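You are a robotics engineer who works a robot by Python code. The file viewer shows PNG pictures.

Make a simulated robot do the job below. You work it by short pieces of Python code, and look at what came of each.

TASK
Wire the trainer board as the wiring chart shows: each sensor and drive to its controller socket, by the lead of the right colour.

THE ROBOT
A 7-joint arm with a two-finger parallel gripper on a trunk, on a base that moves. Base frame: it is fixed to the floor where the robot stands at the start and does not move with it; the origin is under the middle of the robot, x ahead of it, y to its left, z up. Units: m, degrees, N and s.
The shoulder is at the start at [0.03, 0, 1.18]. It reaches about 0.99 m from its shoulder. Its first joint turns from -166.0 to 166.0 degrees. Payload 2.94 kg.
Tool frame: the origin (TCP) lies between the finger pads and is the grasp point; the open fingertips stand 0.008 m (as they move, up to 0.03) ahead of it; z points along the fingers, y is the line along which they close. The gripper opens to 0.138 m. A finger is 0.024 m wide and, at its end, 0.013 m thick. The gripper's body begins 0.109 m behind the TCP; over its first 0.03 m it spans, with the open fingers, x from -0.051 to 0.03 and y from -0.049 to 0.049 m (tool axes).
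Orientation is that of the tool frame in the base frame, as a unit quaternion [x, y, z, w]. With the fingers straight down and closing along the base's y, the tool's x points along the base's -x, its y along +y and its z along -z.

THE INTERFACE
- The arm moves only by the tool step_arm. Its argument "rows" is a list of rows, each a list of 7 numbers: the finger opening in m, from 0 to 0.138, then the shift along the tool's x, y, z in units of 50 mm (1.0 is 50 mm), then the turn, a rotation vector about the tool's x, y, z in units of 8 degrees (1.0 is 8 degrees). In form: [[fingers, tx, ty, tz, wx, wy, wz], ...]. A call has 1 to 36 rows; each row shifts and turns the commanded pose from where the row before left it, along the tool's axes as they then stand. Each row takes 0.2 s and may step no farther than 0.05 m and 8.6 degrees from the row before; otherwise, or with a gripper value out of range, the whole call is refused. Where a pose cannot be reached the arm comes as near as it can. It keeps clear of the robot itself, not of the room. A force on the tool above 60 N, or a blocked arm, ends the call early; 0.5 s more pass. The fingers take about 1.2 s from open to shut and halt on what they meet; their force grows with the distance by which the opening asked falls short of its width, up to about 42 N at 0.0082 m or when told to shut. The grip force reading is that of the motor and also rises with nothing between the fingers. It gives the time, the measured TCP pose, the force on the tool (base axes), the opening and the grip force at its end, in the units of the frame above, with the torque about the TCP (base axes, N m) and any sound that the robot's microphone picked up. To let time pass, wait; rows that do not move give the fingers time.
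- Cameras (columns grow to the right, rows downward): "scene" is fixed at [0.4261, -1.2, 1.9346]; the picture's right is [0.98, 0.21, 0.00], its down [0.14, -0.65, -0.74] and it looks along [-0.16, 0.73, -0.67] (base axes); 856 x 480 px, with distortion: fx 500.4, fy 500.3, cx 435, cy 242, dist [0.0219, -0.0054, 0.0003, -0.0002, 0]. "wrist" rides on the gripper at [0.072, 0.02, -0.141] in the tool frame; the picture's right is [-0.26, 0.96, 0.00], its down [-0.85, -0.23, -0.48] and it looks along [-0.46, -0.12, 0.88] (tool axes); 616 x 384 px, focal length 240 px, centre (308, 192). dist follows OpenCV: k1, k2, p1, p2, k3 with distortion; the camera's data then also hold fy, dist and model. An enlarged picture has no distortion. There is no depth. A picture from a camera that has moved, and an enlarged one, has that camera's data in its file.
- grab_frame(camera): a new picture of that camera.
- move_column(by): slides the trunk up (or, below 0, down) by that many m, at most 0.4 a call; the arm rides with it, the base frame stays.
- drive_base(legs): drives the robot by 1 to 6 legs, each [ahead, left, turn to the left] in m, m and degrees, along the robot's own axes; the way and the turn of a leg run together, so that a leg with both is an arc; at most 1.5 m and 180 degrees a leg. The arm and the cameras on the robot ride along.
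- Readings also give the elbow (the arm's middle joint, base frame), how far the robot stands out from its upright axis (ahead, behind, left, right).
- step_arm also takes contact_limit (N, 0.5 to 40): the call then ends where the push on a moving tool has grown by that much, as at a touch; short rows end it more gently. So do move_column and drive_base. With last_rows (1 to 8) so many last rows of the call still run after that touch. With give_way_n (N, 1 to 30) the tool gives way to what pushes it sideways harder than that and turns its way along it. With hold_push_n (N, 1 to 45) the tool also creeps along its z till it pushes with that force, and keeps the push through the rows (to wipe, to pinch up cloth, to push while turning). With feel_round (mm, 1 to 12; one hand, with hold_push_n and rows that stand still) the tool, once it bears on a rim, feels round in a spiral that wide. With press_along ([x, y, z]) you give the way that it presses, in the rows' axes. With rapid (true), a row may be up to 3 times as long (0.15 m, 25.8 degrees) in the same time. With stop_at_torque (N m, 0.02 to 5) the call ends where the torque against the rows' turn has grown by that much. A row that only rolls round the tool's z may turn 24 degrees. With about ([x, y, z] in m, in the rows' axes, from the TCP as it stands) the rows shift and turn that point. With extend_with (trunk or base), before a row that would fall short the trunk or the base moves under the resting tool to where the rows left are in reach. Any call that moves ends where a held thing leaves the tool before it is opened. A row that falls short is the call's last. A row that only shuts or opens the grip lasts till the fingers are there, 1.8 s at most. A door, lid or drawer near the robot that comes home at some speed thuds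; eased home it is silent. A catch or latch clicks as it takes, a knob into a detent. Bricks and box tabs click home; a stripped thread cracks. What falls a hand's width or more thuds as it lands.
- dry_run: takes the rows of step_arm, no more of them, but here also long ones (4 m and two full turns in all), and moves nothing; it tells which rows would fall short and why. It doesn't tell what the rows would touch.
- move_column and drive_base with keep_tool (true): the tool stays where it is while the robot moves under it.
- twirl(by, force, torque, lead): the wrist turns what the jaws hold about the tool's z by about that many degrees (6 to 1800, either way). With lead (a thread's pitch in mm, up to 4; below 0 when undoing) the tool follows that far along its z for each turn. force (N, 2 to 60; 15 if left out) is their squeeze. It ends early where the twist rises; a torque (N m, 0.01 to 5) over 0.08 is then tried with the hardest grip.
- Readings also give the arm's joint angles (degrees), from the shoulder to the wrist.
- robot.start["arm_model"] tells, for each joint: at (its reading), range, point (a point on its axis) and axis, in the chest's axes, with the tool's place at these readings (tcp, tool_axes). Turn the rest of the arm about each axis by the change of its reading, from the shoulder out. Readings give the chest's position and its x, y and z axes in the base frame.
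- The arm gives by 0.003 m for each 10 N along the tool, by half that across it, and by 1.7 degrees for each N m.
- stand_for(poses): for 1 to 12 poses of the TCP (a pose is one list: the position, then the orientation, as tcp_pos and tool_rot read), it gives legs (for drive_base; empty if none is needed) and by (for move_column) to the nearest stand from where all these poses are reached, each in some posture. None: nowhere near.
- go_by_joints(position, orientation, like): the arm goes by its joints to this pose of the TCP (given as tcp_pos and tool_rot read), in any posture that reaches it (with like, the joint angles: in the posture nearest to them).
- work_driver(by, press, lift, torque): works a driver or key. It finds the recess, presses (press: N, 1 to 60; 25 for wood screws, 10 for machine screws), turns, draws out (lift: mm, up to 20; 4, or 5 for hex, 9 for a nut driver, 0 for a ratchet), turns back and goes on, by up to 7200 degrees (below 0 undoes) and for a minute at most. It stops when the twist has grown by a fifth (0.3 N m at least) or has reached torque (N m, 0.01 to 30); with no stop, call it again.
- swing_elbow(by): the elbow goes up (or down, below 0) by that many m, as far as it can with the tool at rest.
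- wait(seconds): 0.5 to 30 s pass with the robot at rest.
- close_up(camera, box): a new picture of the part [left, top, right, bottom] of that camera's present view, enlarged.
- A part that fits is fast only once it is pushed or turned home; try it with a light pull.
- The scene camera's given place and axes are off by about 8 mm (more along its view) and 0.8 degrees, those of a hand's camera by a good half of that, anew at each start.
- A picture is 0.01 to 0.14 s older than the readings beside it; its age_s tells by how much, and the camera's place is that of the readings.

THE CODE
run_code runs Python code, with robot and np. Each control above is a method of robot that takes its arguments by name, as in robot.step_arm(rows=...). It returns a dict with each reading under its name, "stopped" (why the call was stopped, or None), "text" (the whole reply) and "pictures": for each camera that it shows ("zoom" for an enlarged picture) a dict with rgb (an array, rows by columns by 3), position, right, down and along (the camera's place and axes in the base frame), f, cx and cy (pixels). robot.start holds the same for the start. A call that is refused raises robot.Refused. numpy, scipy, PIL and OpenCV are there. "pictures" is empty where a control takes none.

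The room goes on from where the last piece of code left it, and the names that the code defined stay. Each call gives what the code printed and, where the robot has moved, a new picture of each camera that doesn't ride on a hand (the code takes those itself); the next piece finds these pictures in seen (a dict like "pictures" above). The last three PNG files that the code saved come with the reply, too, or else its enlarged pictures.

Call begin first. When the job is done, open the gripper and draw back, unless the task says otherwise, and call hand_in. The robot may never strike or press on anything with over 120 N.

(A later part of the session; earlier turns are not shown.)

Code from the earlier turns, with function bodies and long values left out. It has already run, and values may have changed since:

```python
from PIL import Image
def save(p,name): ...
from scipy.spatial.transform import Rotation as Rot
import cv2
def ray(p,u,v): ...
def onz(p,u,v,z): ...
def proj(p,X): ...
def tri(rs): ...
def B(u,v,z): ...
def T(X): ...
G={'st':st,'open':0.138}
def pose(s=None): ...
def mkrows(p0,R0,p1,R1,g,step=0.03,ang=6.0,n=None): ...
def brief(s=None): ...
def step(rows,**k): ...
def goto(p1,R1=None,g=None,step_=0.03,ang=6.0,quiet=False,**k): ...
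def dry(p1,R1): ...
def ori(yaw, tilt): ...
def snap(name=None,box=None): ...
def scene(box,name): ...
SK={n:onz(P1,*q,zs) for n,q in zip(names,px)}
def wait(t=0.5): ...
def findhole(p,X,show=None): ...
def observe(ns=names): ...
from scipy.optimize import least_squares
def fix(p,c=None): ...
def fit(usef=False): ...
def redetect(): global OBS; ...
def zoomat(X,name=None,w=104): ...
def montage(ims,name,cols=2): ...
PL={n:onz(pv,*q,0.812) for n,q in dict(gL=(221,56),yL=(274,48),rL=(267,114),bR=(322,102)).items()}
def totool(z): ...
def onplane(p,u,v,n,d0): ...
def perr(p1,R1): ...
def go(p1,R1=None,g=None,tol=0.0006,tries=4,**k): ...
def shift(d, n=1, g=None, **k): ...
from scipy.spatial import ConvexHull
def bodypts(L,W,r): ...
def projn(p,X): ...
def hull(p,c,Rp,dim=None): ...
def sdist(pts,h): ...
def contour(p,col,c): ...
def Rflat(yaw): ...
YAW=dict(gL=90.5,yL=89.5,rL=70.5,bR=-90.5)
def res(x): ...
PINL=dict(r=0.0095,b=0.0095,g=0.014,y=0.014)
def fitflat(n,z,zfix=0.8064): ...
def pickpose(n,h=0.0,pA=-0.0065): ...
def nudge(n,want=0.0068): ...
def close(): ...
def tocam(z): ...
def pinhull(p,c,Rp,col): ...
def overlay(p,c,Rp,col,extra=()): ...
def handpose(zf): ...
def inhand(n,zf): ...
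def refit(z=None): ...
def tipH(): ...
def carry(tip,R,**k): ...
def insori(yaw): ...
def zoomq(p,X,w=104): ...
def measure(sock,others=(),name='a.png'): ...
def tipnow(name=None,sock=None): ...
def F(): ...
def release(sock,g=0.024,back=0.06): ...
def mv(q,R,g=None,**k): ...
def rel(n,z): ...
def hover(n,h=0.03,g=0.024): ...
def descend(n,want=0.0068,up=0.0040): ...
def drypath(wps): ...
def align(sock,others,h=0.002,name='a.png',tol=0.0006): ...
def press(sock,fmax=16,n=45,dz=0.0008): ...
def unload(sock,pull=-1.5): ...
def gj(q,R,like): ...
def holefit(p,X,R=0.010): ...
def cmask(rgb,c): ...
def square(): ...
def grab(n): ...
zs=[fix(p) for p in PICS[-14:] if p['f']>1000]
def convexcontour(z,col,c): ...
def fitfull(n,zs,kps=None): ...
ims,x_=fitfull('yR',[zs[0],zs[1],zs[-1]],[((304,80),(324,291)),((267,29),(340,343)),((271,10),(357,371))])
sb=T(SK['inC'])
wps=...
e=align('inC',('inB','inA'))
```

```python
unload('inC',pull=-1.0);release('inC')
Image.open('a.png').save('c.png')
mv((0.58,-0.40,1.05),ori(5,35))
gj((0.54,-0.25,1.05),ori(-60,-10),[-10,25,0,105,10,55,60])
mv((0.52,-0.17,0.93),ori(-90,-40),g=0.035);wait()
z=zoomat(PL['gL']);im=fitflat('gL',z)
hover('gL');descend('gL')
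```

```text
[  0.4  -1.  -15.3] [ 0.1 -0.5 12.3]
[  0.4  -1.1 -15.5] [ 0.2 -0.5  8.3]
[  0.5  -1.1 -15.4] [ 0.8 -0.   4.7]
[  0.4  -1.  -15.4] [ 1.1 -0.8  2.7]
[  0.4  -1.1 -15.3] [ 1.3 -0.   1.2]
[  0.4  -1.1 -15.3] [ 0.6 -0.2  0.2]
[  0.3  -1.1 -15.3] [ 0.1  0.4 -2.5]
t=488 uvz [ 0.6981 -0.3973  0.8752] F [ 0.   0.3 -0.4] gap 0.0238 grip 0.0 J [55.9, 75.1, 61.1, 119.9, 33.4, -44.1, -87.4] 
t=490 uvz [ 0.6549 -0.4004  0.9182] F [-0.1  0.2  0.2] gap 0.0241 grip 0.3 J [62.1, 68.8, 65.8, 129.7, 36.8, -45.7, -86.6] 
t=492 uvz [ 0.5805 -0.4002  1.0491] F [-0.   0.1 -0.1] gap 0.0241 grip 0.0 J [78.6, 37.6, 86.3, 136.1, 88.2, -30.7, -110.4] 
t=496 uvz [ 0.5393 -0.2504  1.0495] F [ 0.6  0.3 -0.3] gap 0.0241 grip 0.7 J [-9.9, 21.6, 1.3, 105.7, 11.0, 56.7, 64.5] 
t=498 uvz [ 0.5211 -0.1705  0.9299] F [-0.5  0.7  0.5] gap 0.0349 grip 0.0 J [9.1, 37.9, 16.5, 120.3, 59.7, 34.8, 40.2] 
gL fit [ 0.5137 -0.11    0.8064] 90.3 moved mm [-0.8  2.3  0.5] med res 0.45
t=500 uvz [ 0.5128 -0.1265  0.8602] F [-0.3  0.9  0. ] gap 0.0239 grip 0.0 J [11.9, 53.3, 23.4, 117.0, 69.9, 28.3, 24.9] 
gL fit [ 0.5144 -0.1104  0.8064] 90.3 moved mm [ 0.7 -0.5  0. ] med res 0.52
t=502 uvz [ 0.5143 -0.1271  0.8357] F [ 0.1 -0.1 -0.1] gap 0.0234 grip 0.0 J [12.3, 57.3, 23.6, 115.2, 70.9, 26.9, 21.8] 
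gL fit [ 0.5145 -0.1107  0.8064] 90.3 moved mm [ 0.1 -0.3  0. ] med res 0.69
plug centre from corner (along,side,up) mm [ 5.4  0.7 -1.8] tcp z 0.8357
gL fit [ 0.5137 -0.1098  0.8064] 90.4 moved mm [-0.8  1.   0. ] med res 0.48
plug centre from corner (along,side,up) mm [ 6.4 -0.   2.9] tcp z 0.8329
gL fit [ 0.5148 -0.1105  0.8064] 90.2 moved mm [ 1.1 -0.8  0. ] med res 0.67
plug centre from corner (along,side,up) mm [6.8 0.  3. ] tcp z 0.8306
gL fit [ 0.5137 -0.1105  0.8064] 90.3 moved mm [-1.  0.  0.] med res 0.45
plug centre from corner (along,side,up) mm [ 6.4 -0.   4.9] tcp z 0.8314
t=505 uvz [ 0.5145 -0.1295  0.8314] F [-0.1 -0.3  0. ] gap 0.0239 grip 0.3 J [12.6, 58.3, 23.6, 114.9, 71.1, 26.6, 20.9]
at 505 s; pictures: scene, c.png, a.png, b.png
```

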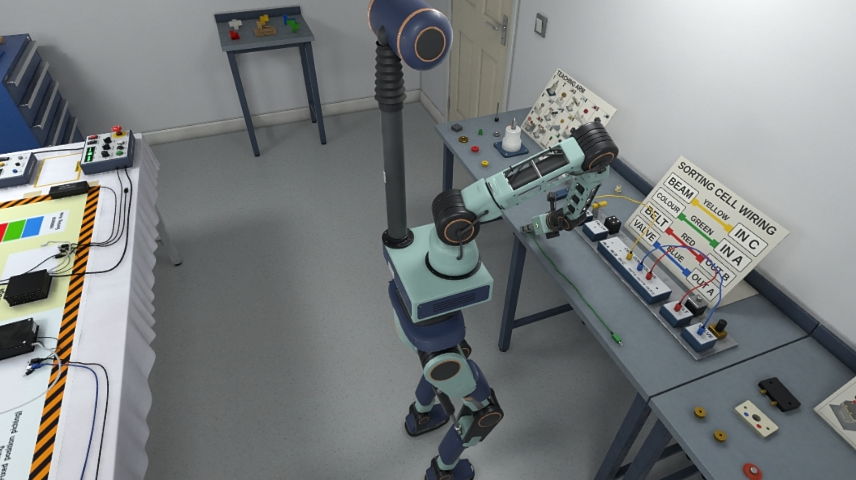

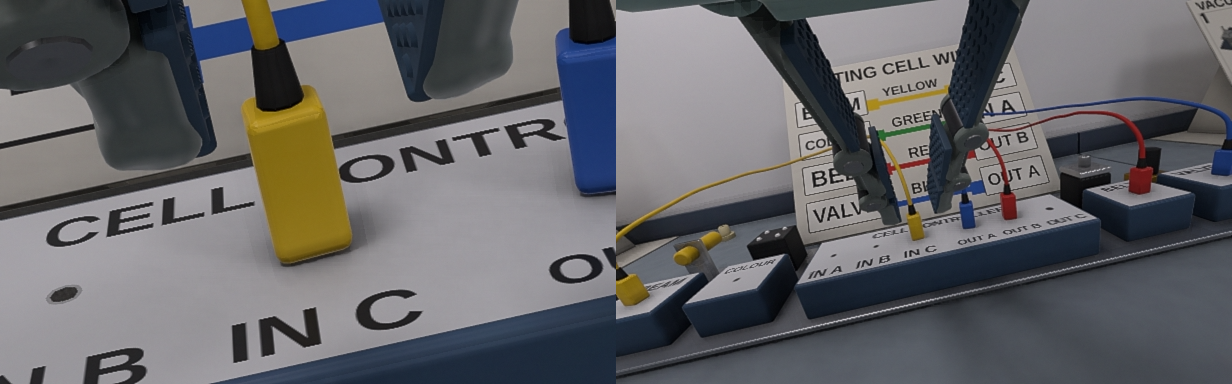

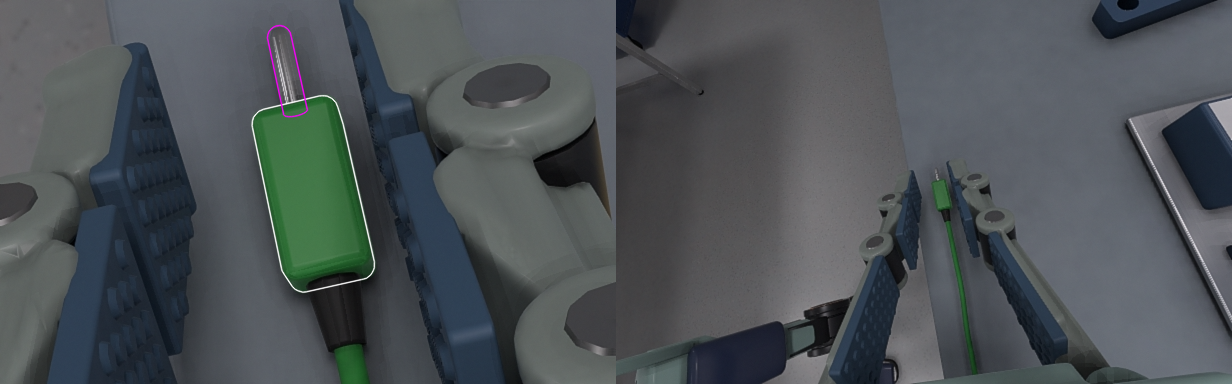

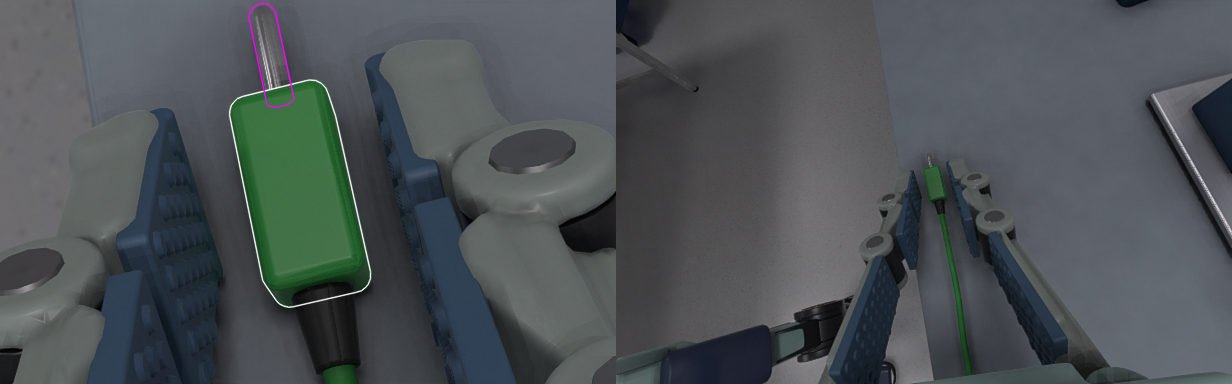

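```python
grab('gL');G['c'][1]=-0.0005
sb=T(SK['colour'])
wps=[((0.56,-0.115,0.87),ori(-90,-30)),((0.62,-0.15,0.89),ori(-70,15)),((0.66,-0.19,0.89),insori(-35)),((sb[0],sb[1],0.87),insori(-10))]
print(drypath(wps))
for w in wps: carry(*w,step_=0.012)
wait();print(G['st']['elbow'])
scene([500,160,740,360],'b.png')
e=measure('colour',('inA','inB'),'c.png')
```

```text
gL fit [ 0.5137 -0.1105  0.8064] 90.3 moved mm [-0. -0.  0.] med res 0.47
t=508 uvz [ 0.5145 -0.1295  0.8314] F [0.1 0.  0.6] gap 0.0133 grip 38.2 J [12.6, 58.3, 23.6, 114.9, 71.1, 26.6, 20.9] 
in hand [-4.0302  0.1238 28.025 ] [0.7085 0.0003 0.7057]
refit mm [0.48 0.29 0.04] deg [ 0.67  0.   -0.42] c [-4.5 -0.5 29.2]
t=510 uvz [ 0.5148 -0.1277  0.8598] F [-0.2 -0.  -0.2] gap 0.0133 grip 38.8 J [12.0, 53.2, 23.2, 116.9, 69.6, 28.5, 25.2] 
every row is in reach
t=511 uvz [ 0.5589 -0.1527  0.9053] F [ 0.3 -0.1  0.1] gap 0.0133 grip 37.7 J [-6.1, 40.8, 6.6, 110.7, 50.7, 33.1, 56.9] 
t=514 uvz [ 0.6228 -0.1523  0.9392] F [-0.6 -0.4  0. ] gap 0.0133 grip 38.0 J [-48.3, 49.2, -26.4, 84.4, 5.9, 52.5, 96.3] 
t=516 uvz [ 0.6409 -0.1734  0.9352] F [ 1.  -0.1 -0.9] gap 0.0133 grip 38.2 J [-74.3, 56.5, -45.7, 104.1, -20.2, 23.1, 100.2] 
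t=518 uvz [ 0.6917 -0.2185  0.9152] F [0.7 1.2 0. ] gap 0.0133 grip 38.2 J [-67.9, 60.3, -52.1, 114.2, -30.4, -13.4, 88.8] 
[0.266, 0.064, 1.3396]
board shift [-0.3  0.1  0.5] res [ 0.3  0.9 -0.1 -1.6 -0.8 -1.2] | hole-tip mm [  0.17   1.25 -23.18] lean deg [0.  0.1]
at 518 s; pictures: scene, a.png, b.png, c.png
```

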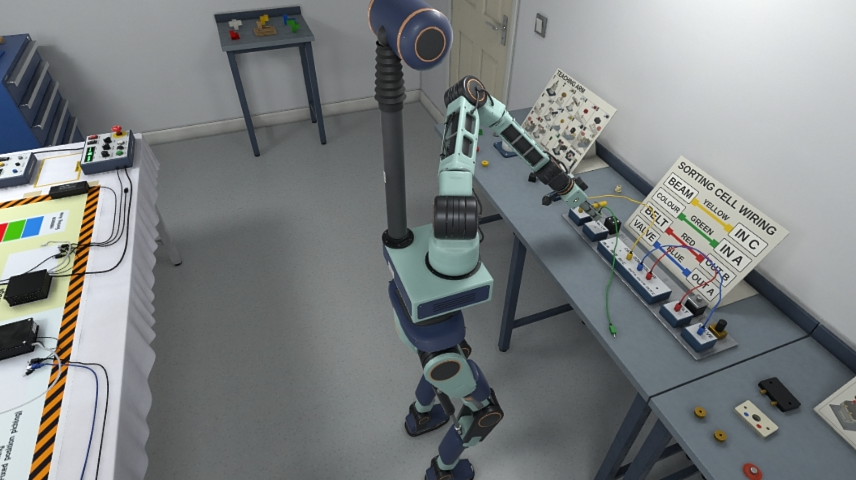

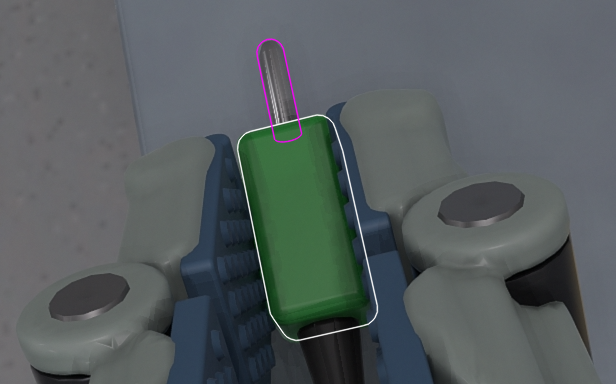

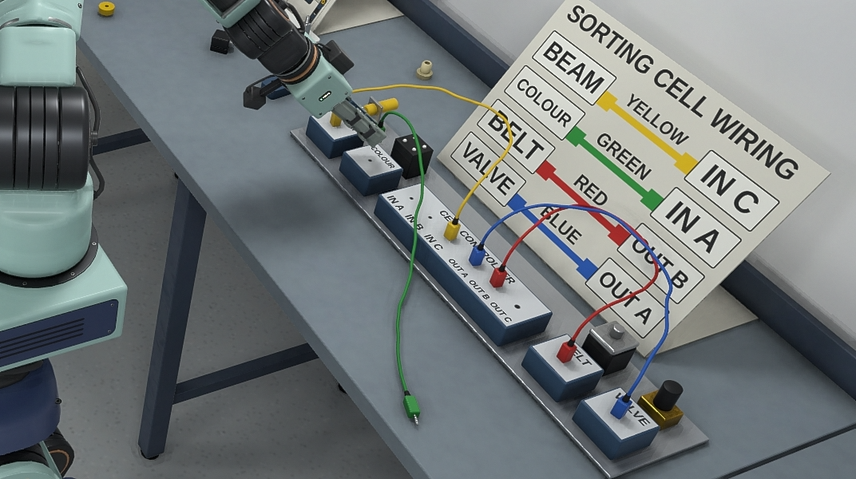

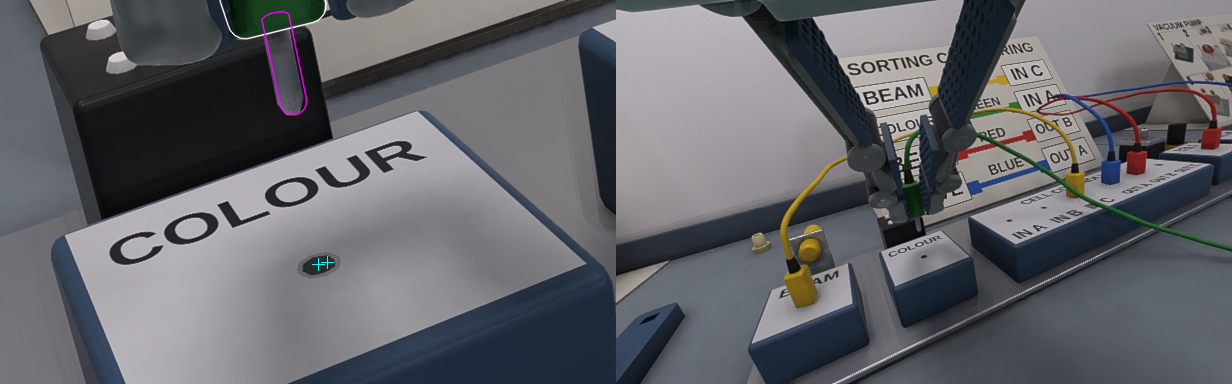

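```python
G['c'][1]=-0.0003
e=align('colour',('inA',))
press('colour',fmax=15,n=55)
tipnow('b.png','colour');
```

```text
board shift [-0.4  0.2  0.6] res [ 0.2  0.5 -0.5 -1.6] | hole-tip mm [  0.02   1.08 -23.13] lean deg [0.  0.1]
board shift [-0.9 -1.   0.2] res [ 0.2  0.5 -0.4 -1.4] | hole-tip mm [ 0.29 -0.2  -4.73] lean deg [0.1 0.1]
board shift [-0.4  0.6 -0. ] res [ 0.1  0.4 -0.3 -1. ] | hole-tip mm [-0.65  0.22 -3.19] lean deg [0.  0.1]
board shift [-1.4 -0.1  0.1] res [ 0.1  0.4 -0.3 -1.2] | hole-tip mm [ 0.26 -0.08 -2.17] lean deg [0.1 0.1]
[-1.6 -1.3  0.7] [ 0.5  0.2 -0.2] 0.0133
[-1.6 -1.3  0.7] [-0.3  0.5 -0.2] 0.0133
[-1.1 -0.4  0.2] [ 0.1  0.1 -0.3] 0.0133
[ 0.3 -0.3 -1.1] [ 0.2 -0.  -0.6] 0.0133
[ 0.4 -1.1 -0.7] [ 0.2  0.3 -0.3] 0.0133
[-0.8  0.4 -2.4] [ 1.1 -0.   0.9] 0.0133
[-0.7  0.4 -2.3] [ 1.3 -0.1  1.7] 0.0133
[ 0.5 -1.4 -4. ] [ 1.9 -0.8  0.5] 0.0133
[ 0.4 -1.4 -4.3] [ 2.7 -1.   1.9] 0.0133
[ 1.1 -1.2 -4.9] [ 0.9 -0.3  3.1] 0.0133
[ 0.9  0.3 -5.8] [0.6 0.1 3.7] 0.0133
[ 0.8  0.3 -6.1] [ 0.4 -0.   4.1] 0.0133
[ 0.3 -0.6 -8.4] [ 0.4 -1.6  3. ] 0.0133
[ 0.3 -0.6 -8.4] [ 0.4 -1.1  2.8] 0.0133
[ 0.1 -0.8 -8.9] [ 0.6 -0.4  3.7] 0.0133
[ 0.1 -0.8 -8.9] [ 0.5 -0.3  4.2] 0.0133
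[ 0.7 -1.4 -8.8] [0.3 0.  6. ] 0.0133
[ 0.7 -1.5 -9.2] [-1.8 -0.8  6.5] 0.0133
[ 0.8 -1.3 -9.2] [0.2 0.  7. ] 0.0133
[ 0.7 -0.3 -9.9] [ 0.5 -0.5  7.7] 0.0133
[  0.8  -0.3 -10.4] [-1.8 -1.5 10.4] 0.0133
[  0.8  -0.3 -10.4] [-2.5 -1.4 10. ] 0.0133
[  1.2  -0.  -11.5] [ 0.2 -0.5 11.7] 0.0133
[ -0.3   0.5 -13.1] [ 1.2 -0.8  8.4] 0.0133
   ! heard: snap
[  0.5  -1.1 -14.6] [ 0.7 -0.7  8.8] 0.0133
[  0.5  -1.1 -14.6] [ 0.2 -1.2  8.6] 0.0133
[ -0.5  -0.5 -14.3] [ 0.2 -1.3  9.6] 0.0133
[ -0.4  -0.6 -14.3] [-1.8 -0.5 11.8] 0.0133
[ -0.2  -0.6 -14.2] [ 0.1 -0.8 12.8] 0.0133
[ -0.2  -0.6 -14.2] [ 0.4 -0.9 14.7] 0.0133
[ -0.2  -0.6 -14.2] [-2.8 -0.5 16.9] 0.0133
tip-socket mm [  0.6  -2.1 -13.9]
at 550 s; pictures: scene, a.png, b.png
```

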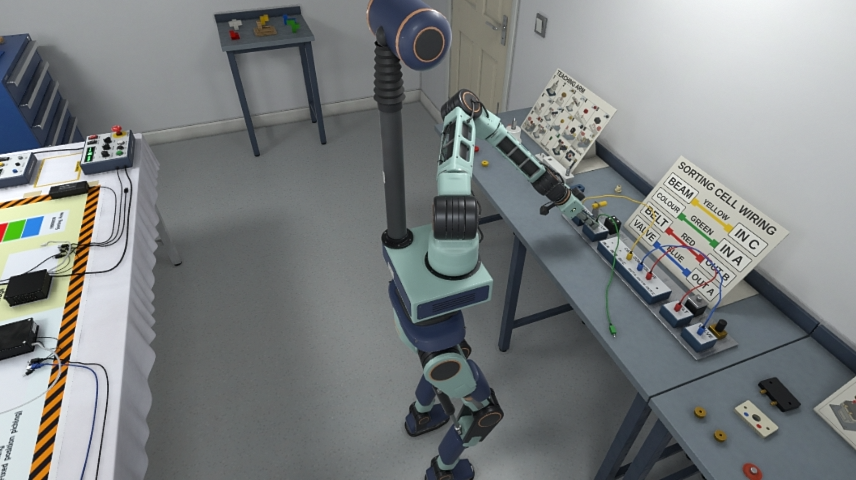

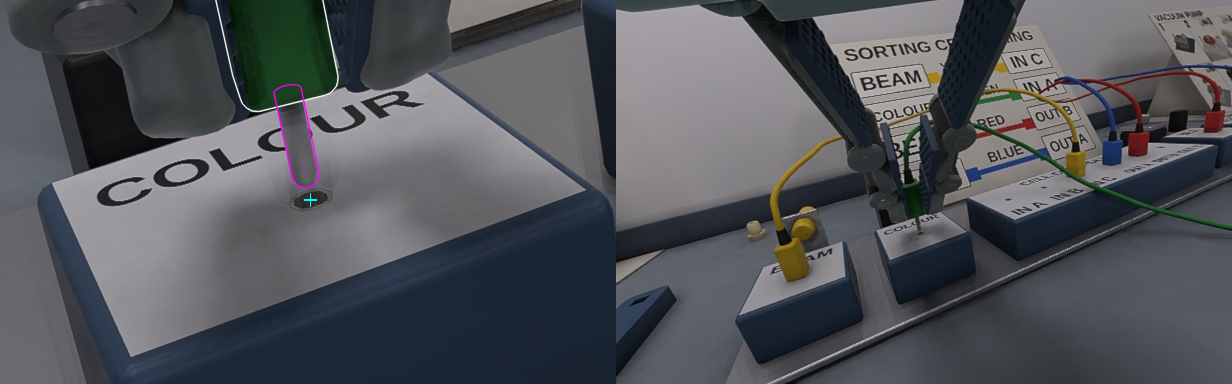

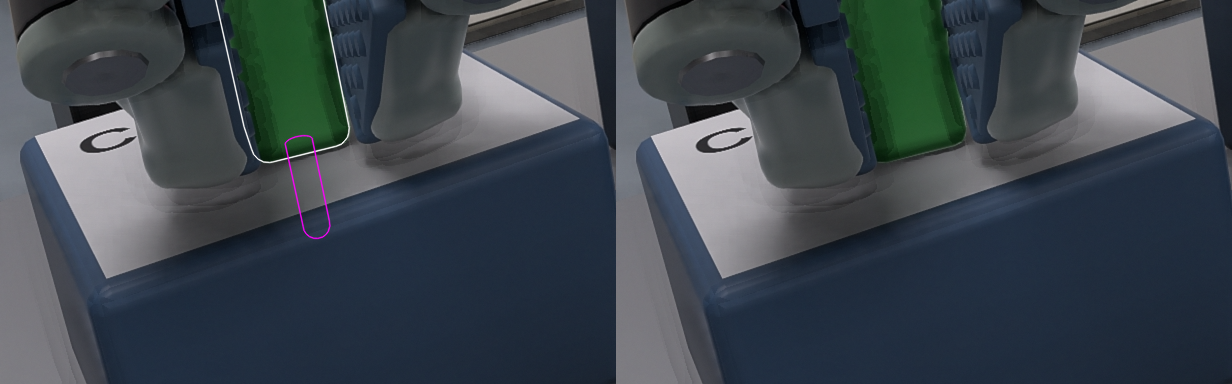

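```python
unload('colour',pull=-1.0);release('colour')
mv((0.57,-0.22,1.05),ori(-10,30))
mv((0.55,-0.35,1.05),ori(30,-5))
mv((0.54,-0.52,0.97),ori(70,-30),g=0.04);wait()
pv=fix(snap('c.png'))
scene([500,160,740,360],'b.png')
```

```text
[ -0.3  -0.5 -14.3] [-0.9  0.9 13.2]
[ -0.2  -0.7 -14.2] [-0.4  0.6  9. ]
[ -0.4  -0.6 -14.2] [ 0.8 -0.9  5. ]
[ -0.3  -0.5 -14.2] [ 1.2 -0.2  0.5]
[ -0.3  -0.6 -14.2] [ 0.5 -0.3  0.2]
[ -0.3  -0.6 -14.2] [-0.2  0.2 -2.8]
t=558 uvz [ 0.6915 -0.2177  0.8762] F [ 0.2 -0.  -0.3] gap 0.0238 grip 0.1 J [-68.1, 67.2, -51.7, 112.3, -27.4, -16.1, 91.0] 
t=560 uvz [ 0.6496 -0.2102  0.9158] F [ 0.2 -0.2 -0.2] gap 0.0238 grip 0.0 J [-75.3, 59.8, -54.6, 120.7, -27.1, -14.5, 88.9] 
t=561 uvz [ 0.5706 -0.2193  1.0528] F [0.1 0.1 0. ] gap 0.0238 grip 0.0 J [-56.1, 14.3, -29.4, 125.1, -32.8, 21.2, 67.4] 
t=564 uvz [ 0.5494 -0.3501  1.0492] F [-0.6  0.6 -0.7] gap 0.024 grip 0.0 J [-12.1, 21.5, -8.2, 105.6, 0.8, 57.9, -26.2] 
t=566 uvz [ 0.5393 -0.521   0.9714] F [0.1 0.3 0. ] gap 0.0396 grip 0.0 J [-8.2, 34.9, -12.2, 107.0, -27.9, 52.0, -52.0]
at 566 s; pictures: scene, a.png, c.png, b.png
```

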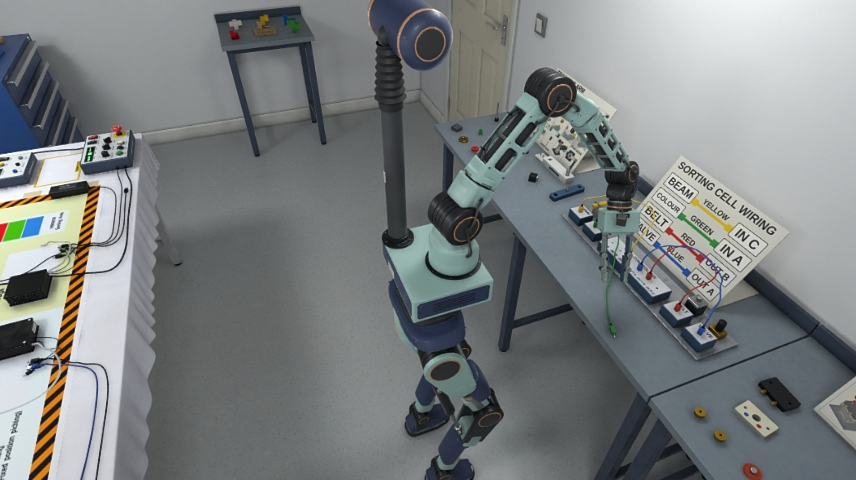

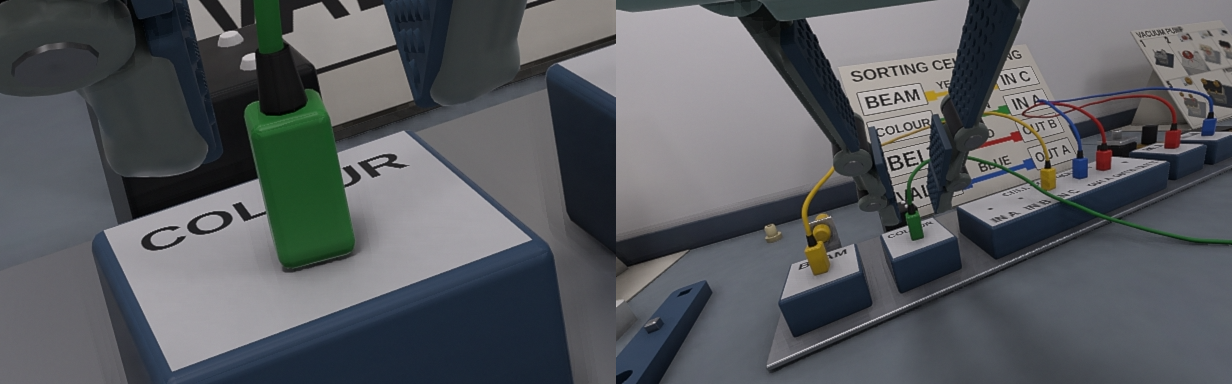

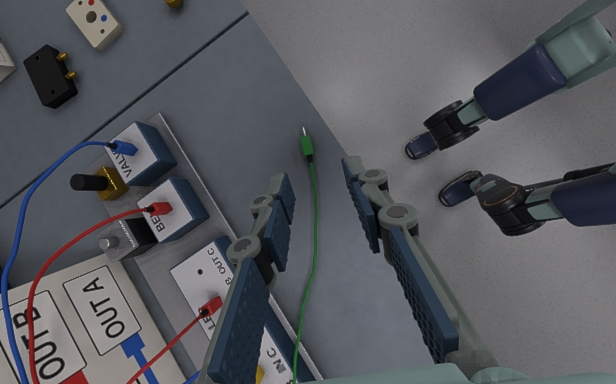

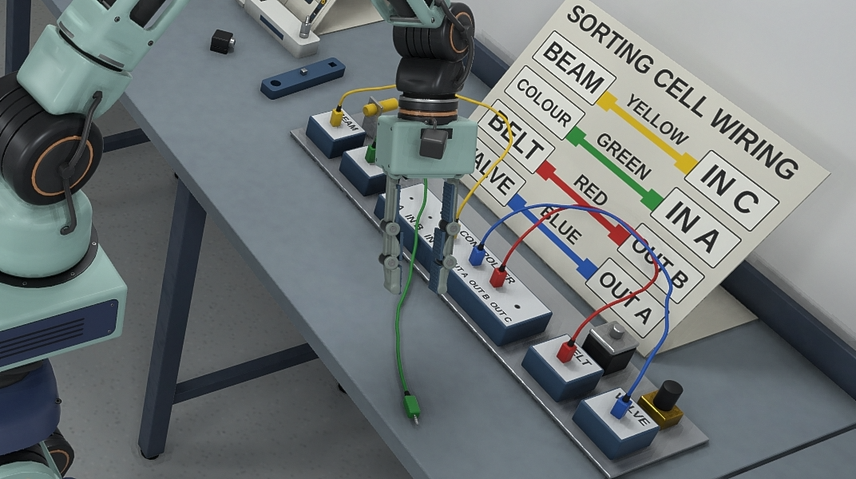

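```python
PL['gR']=onz(pv,307,146,0.8064);YAW['gR']=-108;print(T(PL['gR']))
z=zoomat(PL['gR']);im=fitflat('gR',z)
hover('gR');descend('gR')
```

```text
[ 0.5269 -0.5942  0.8064]
gR fit [ 0.5269 -0.5943  0.8064] -111.4 moved mm [-0. -0.  0.] med res 0.86
t=568 uvz [ 0.5342 -0.5769  0.8599] F [-0.5  0.7  0.8] gap 0.0237 grip 0.0 J [-12.0, 57.6, -18.3, 99.2, -35.6, 48.8, -39.4] 
gR fit [ 0.5258 -0.5959  0.8064] -111.3 moved mm [-1.1 -1.6  0. ] med res 0.82
t=570 uvz [ 0.531  -0.5807  0.836 ] F [ 0.  -0.2  0. ] gap 0.0239 grip 0.1 J [-11.9, 60.7, -18.5, 98.8, -36.2, 46.3, -38.0] 
gR fit [ 0.527  -0.5947  0.8064] -111.5 moved mm [1.2 1.2 0. ] med res 1.23
plug centre from corner (along,side,up) mm [ 4.   1.  -2.5] tcp z 0.836
gR fit [ 0.5277 -0.595   0.8064] -111.1 moved mm [ 0.7 -0.4  0. ] med res 0.65
plug centre from corner (along,side,up) mm [ 5.5 -0.   3.7] tcp z 0.8309
gR fit [ 0.5276 -0.5943  0.8064] -111.1 moved mm [-0.1  0.7  0. ] med res 0.78
plug centre from corner (along,side,up) mm [ 6.5 -0.   4.4] tcp z 0.83
t=572 uvz [ 0.5332 -0.5782  0.83  ] F [ 0.2 -0.2  0.2] gap 0.0239 grip 0.5 J [-12.0, 61.5, -18.2, 98.0, -36.1, 46.4, -37.7]
at 572 s; pictures: scene, a.png, b.png
```

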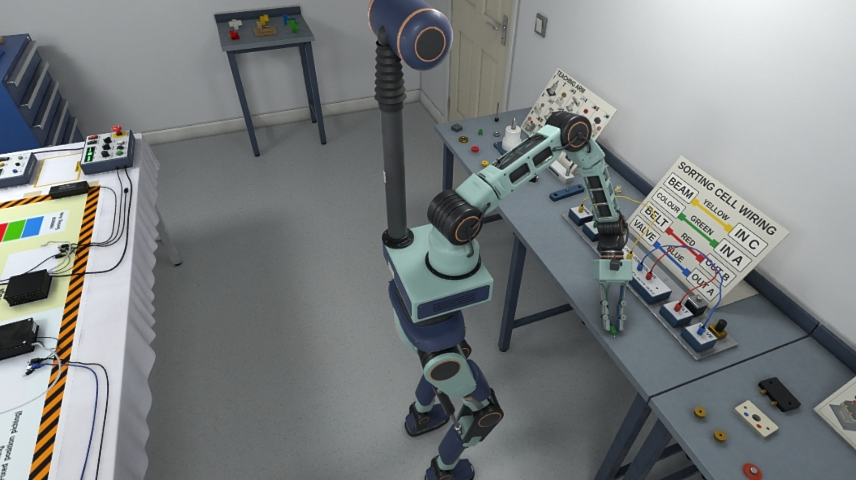

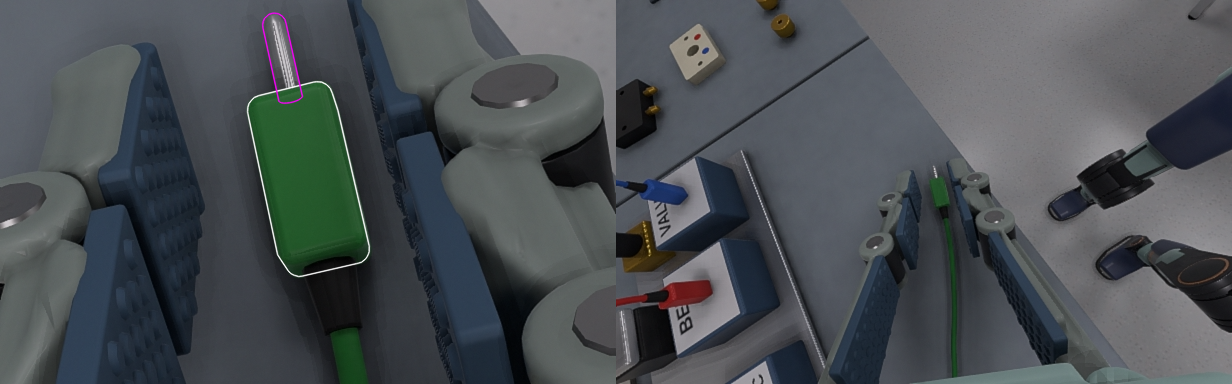

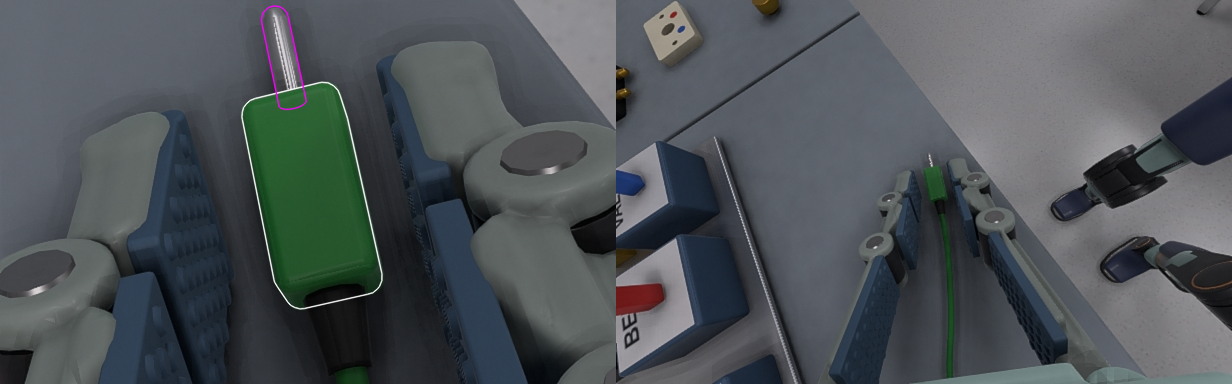

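```python
grab('gR')
sb=T(SK['inA'])
wps=[((0.555,-0.56,0.88),ori(68,-30)),((0.60,-0.48,0.92),ori(55,15)),((0.65,-0.39,0.93),insori(30)),((sb[0],sb[1],0.90),insori(0))]
print(drypath(wps))
for w in wps[:3]: carry(*w,step_=0.012)
wait();snap('d.png');carry(*wps[3],step_=0.012)
wait();print(G['st']['elbow'])
e=measure('inA',('inB',),'c.png')
```

```text
gR fit [ 0.5276 -0.5943  0.8064] -111.2 moved mm [-0. -0.  0.] med res 0.79
t=575 uvz [ 0.5331 -0.5782  0.8299] F [ 0.3 -0.1  0.1] gap 0.0132 grip 38.0 J [-12.0, 61.5, -18.2, 98.0, -36.1, 46.4, -37.7] 
in hand [-4.2024  0.0183 28.3649] [0.7072 0.0045 0.707 ]
refit mm [ 0.08  0.18 -0.04] deg [ 0.8  -0.02 -0.27] c [-4.3 -0.4 28.6]
t=577 uvz [ 0.5326 -0.5786  0.8611] F [-0.1 -0.1 -0.2] gap 0.0132 grip 38.2 J [-12.1, 57.2, -18.5, 100.0, -36.2, 48.2, -39.4] 
every row is in reach
t=578 uvz [ 0.5688 -0.5258  0.9145] F [-0.5  0.3 -0.6] gap 0.0132 grip 38.0 J [-5.4, 45.2, -10.2, 99.1, -27.5, 50.4, -50.0] 
t=581 uvz [ 0.6015 -0.4791  0.9691] F [ 0.2  0.2 -0.6] gap 0.0132 grip 37.9 J [31.7, 32.2, 15.9, 106.8, 9.7, 37.7, -80.9] 
t=583 uvz [ 0.6292 -0.4002  0.9744] F [ 0.5  0.3 -0.1] gap 0.0132 grip 37.8 J [69.6, 50.1, 61.1, 128.2, 38.0, -6.3, -99.4] 
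t=586 uvz [ 0.6992 -0.3113  0.9448] F [ 0.  -0.5  0.1] gap 0.0132 grip 37.4 J [43.1, 65.8, 66.5, 122.0, 46.0, -55.0, -78.0] 
[0.6288, -0.289, 1.3167]
board shift [ 0.3 -1.2  0.4] res [-0.  -0.   0.1  0. ] | hole-tip mm [ -0.26  -0.4  -54.74] lean deg [0. 0.]
at 587 s; pictures: scene, a.png, d.png, c.png
```

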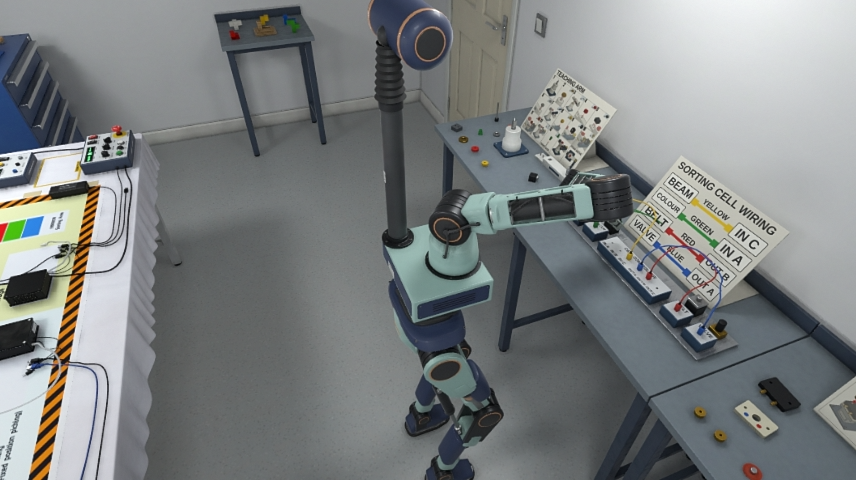

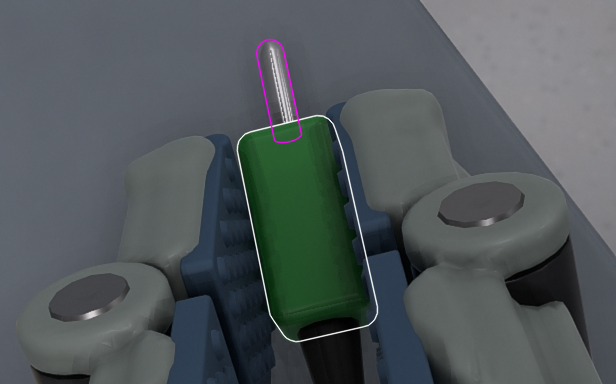

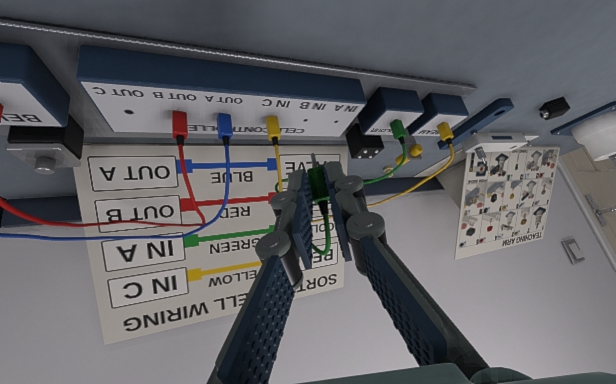

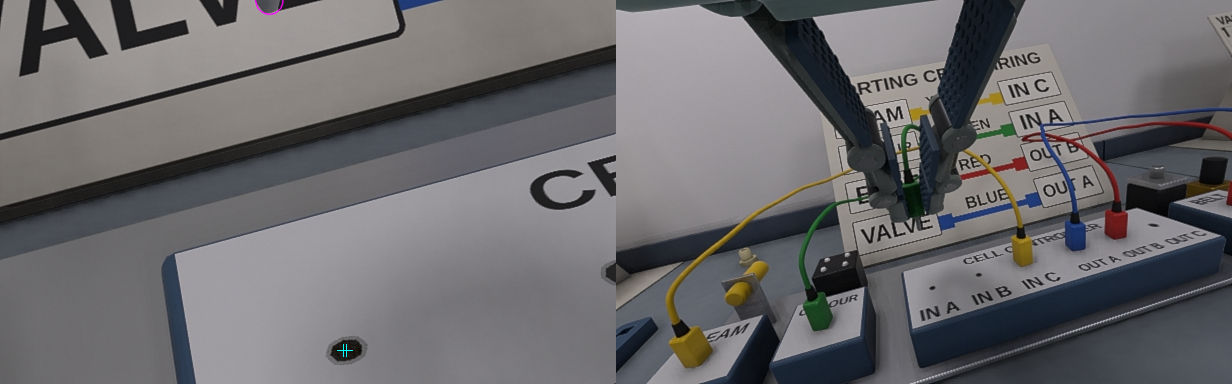

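```python
shift(e+[0,0,0.02],4);wait()
e=align('inA',('inB',))
press('inA',fmax=15,n=55)
tipnow('b.png','inA');
```

```text
board shift [ 0.7 -0.4 -0.3] res [ 0.1 -0.1 -0.1  0.2] | hole-tip mm [ -0.3    0.72 -19.87] lean deg [0.1 0. ]
board shift [-0.7  0.5  0.1] res [-0.1 -0.2  0.3  0.5] | hole-tip mm [ 0.18 -0.74 -3.83] lean deg [0.1 0. ]
board shift [ 0.3 -0.5  0.6] res [-0.1 -0.3  0.3  0.6] | hole-tip mm [ 0.29 -0.17 -3.3 ] lean deg [0.2 0.1]
board shift [-0.1 -0.8 -0.6] res [-0.  -0.4  0.1  1. ] | hole-tip mm [-0.1  -0.06 -2.02] lean deg [0.1 0.1]
[ 0.3 -0.8  1.8] [-0.3  0.  -0.1] 0.0132
[ 0.4 -0.9  1.9] [-0.1 -0.1 -0.2] 0.0132
[-1.5 -0.1  0.8] [ 0.2 -0.   0.2] 0.0132
[-0.5  0.  -0.1] [ 0.1 -0.   0. ] 0.0132
[ 0.7 -0.2 -2.9] [ 0.1 -0.   0.1] 0.0132
[ 0.7 -0.2 -2.9] [-0.1  0.1 -0.2] 0.0132
[-0.  -1.  -3.7] [-0.1 -0.4  0.9] 0.0132
[ 0.4 -0.9 -3.2] [ 0.1 -0.2  1.9] 0.0132
[-0.9 -0.3 -4.2] [0.3 0.1 3.4] 0.0132
[-0.9 -0.3 -4.2] [ 0.5 -0.1  3.7] 0.0132
[-0.1  0.1 -4. ] [ 0.7 -0.4  4.1] 0.0132
[-0.9 -0.7 -6.2] [-0.6  0.1  2.9] 0.0132
[-0.9 -0.7 -6.2] [-1.1  0.   3. ] 0.0132
[-0.7 -0.2 -8. ] [ 0.3 -0.3  3.4] 0.0132
[-0.6 -0.1 -8.2] [ 0.3 -0.3  4.2] 0.0132
[-0.6 -0.5 -8.3] [ 0.4 -0.2  6. ] 0.0132
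[-0.6 -0.5 -8.4] [-0.3 -0.2  6.3] 0.0132
[-0.6 -0.2 -7.9] [ 0.  -0.2  7.6] 0.0132
[-0.5 -0.2 -7.9] [-0.5 -0.3  8. ] 0.0132
[ 0.1  0.3 -9.3] [-2.  -0.   9.5] 0.0132
[ 0.   0.4 -9.3] [-0.7 -0.6  9.9] 0.0132
[ -1.3   0.3 -10.2] [-2.3 -0.4 11. ] 0.0132
[ -1.3   0.1 -10.2] [-1.1 -0.3 11.9] 0.0132
   ! heard: snap
[ -1.2   0.7 -12.7] [0.1 0.2 8.7] 0.0132
[ -0.6  -0.3 -14.1] [ 0.1 -0.2  9. ] 0.0132
[ -0.3   0.  -13.7] [-0.1 -0.4  9.7] 0.0132
[ -0.4   0.1 -13.7] [-0.5 -0.1 10.4] 0.0132
[ -0.3  -0.  -13.6] [-0.6 -0.  12. ] 0.0132
[ -0.3   0.1 -13.7] [-0.7 -0.4 13.9] 0.0132
[ -0.3   0.1 -13.7] [-0.6 -0.1 14.1] 0.0132
[ -0.3  -0.  -13.7] [-1.  -0.3 15.8] 0.0132
tip-socket mm [  0.7  -0.2 -14.2]
at 620 s; pictures: scene, a.png, b.png
```

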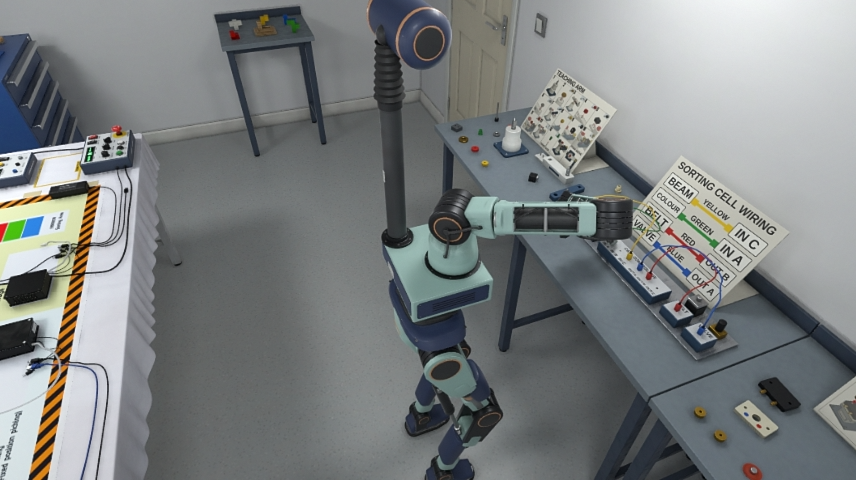

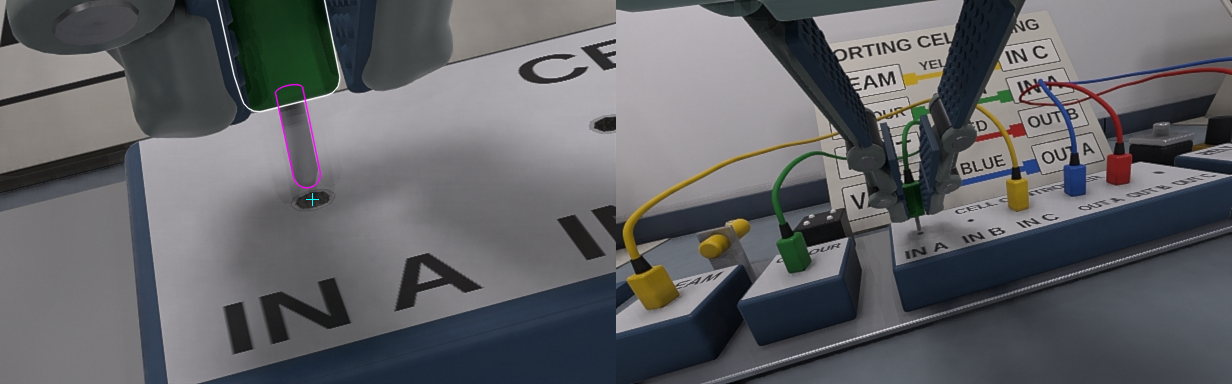

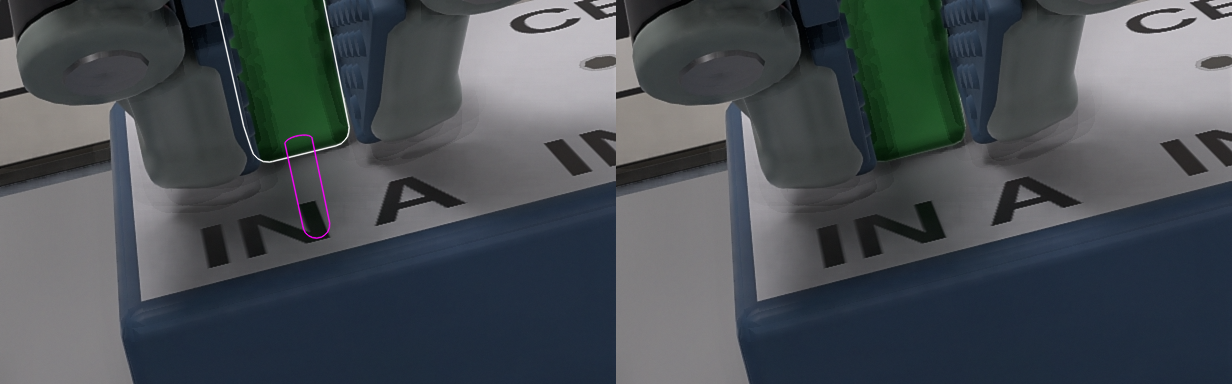

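```python
unload('inA',pull=-1.0);release('inA')
ims=[]
def inspect(socks):
    p=fix(snap())
    for n in socks:
        z=zoomq(p,SK[n]+[0,0,0.012]);im=np.ascontiguousarray(z['rgb'][::-1,::-1])
        cv2.putText(im,n,(10,30),0,1,(255,255,255),2);ims.append(im)
mv((0.63,-0.31,0.96),ori(0,42))
mv((0.64,-0.23,0.96),ori(0,42),g=0.06);wait();inspect(['beam','colour','inA'])
mv((0.64,-0.44,0.96),ori(0,42));wait();inspect(['inC','outA','outB'])
mv((0.64,-0.64,0.96),ori(0,42));wait();inspect(['belt','valve'])
montage(ims[:4],'b.png');montage(ims[4:],'c.png')
```

```text
[ -0.3   0.  -13.7] [-0.3  0.2 11.8]
[ -0.3  -0.  -13.7] [0.8 0.3 9. ]
[ -0.2   0.1 -13.6] [0.1 0.2 7.1]
[ -0.3  -0.1 -13.7] [ 0.6 -0.1  2.8]
[ -0.3  -0.1 -13.6] [0.7 0.2 0.6]
[ -0.3  -0.1 -13.6] [ 0.6 -0.2  0.3]
[ -0.3  -0.  -13.6] [ 0.3  0.3 -1.6]
t=628 uvz [ 0.6979 -0.3112  0.8761] F [0.1 0.1 0.1] gap 0.0239 grip 0.2 J [40.4, 74.9, 60.2, 119.4, 35.1, -57.5, -73.8] 
t=631 uvz [ 0.6542 -0.3114  0.9194] F [-0.2 -0.1  0.2] gap 0.0239 grip 0.1 J [44.5, 68.8, 65.1, 129.4, 39.4, -61.0, -72.0] 
t=632 uvz [ 0.6301 -0.3098  0.9589] F [ 0.1 -0.6 -0.1] gap 0.0239 grip 0.3 J [47.9, 61.8, 71.4, 133.0, 50.6, -58.7, -75.5] 
t=633 uvz [ 0.6399 -0.2299  0.96  ] F [ 0.2 -0.5  0.1] gap 0.0595 grip 0.0 J [33.5, 64.0, 71.6, 126.5, 55.3, -66.0, -72.5] 
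t=635 uvz [ 0.6399 -0.4417  0.9606] F [ 0.8 -0.4  0.2] gap 0.0601 grip 0.0 J [67.2, 58.3, 68.8, 131.3, 48.6, -41.1, -87.8] 
t=638 uvz [ 0.6398 -0.6401  0.9599] F [-0.9  0.3  0.4] gap 0.0601 grip 0.1 J [77.7, 49.6, 51.7, 116.0, 57.9, -7.7, -108.3]
at 638 s; pictures: scene, a.png, b.png, c.png
```

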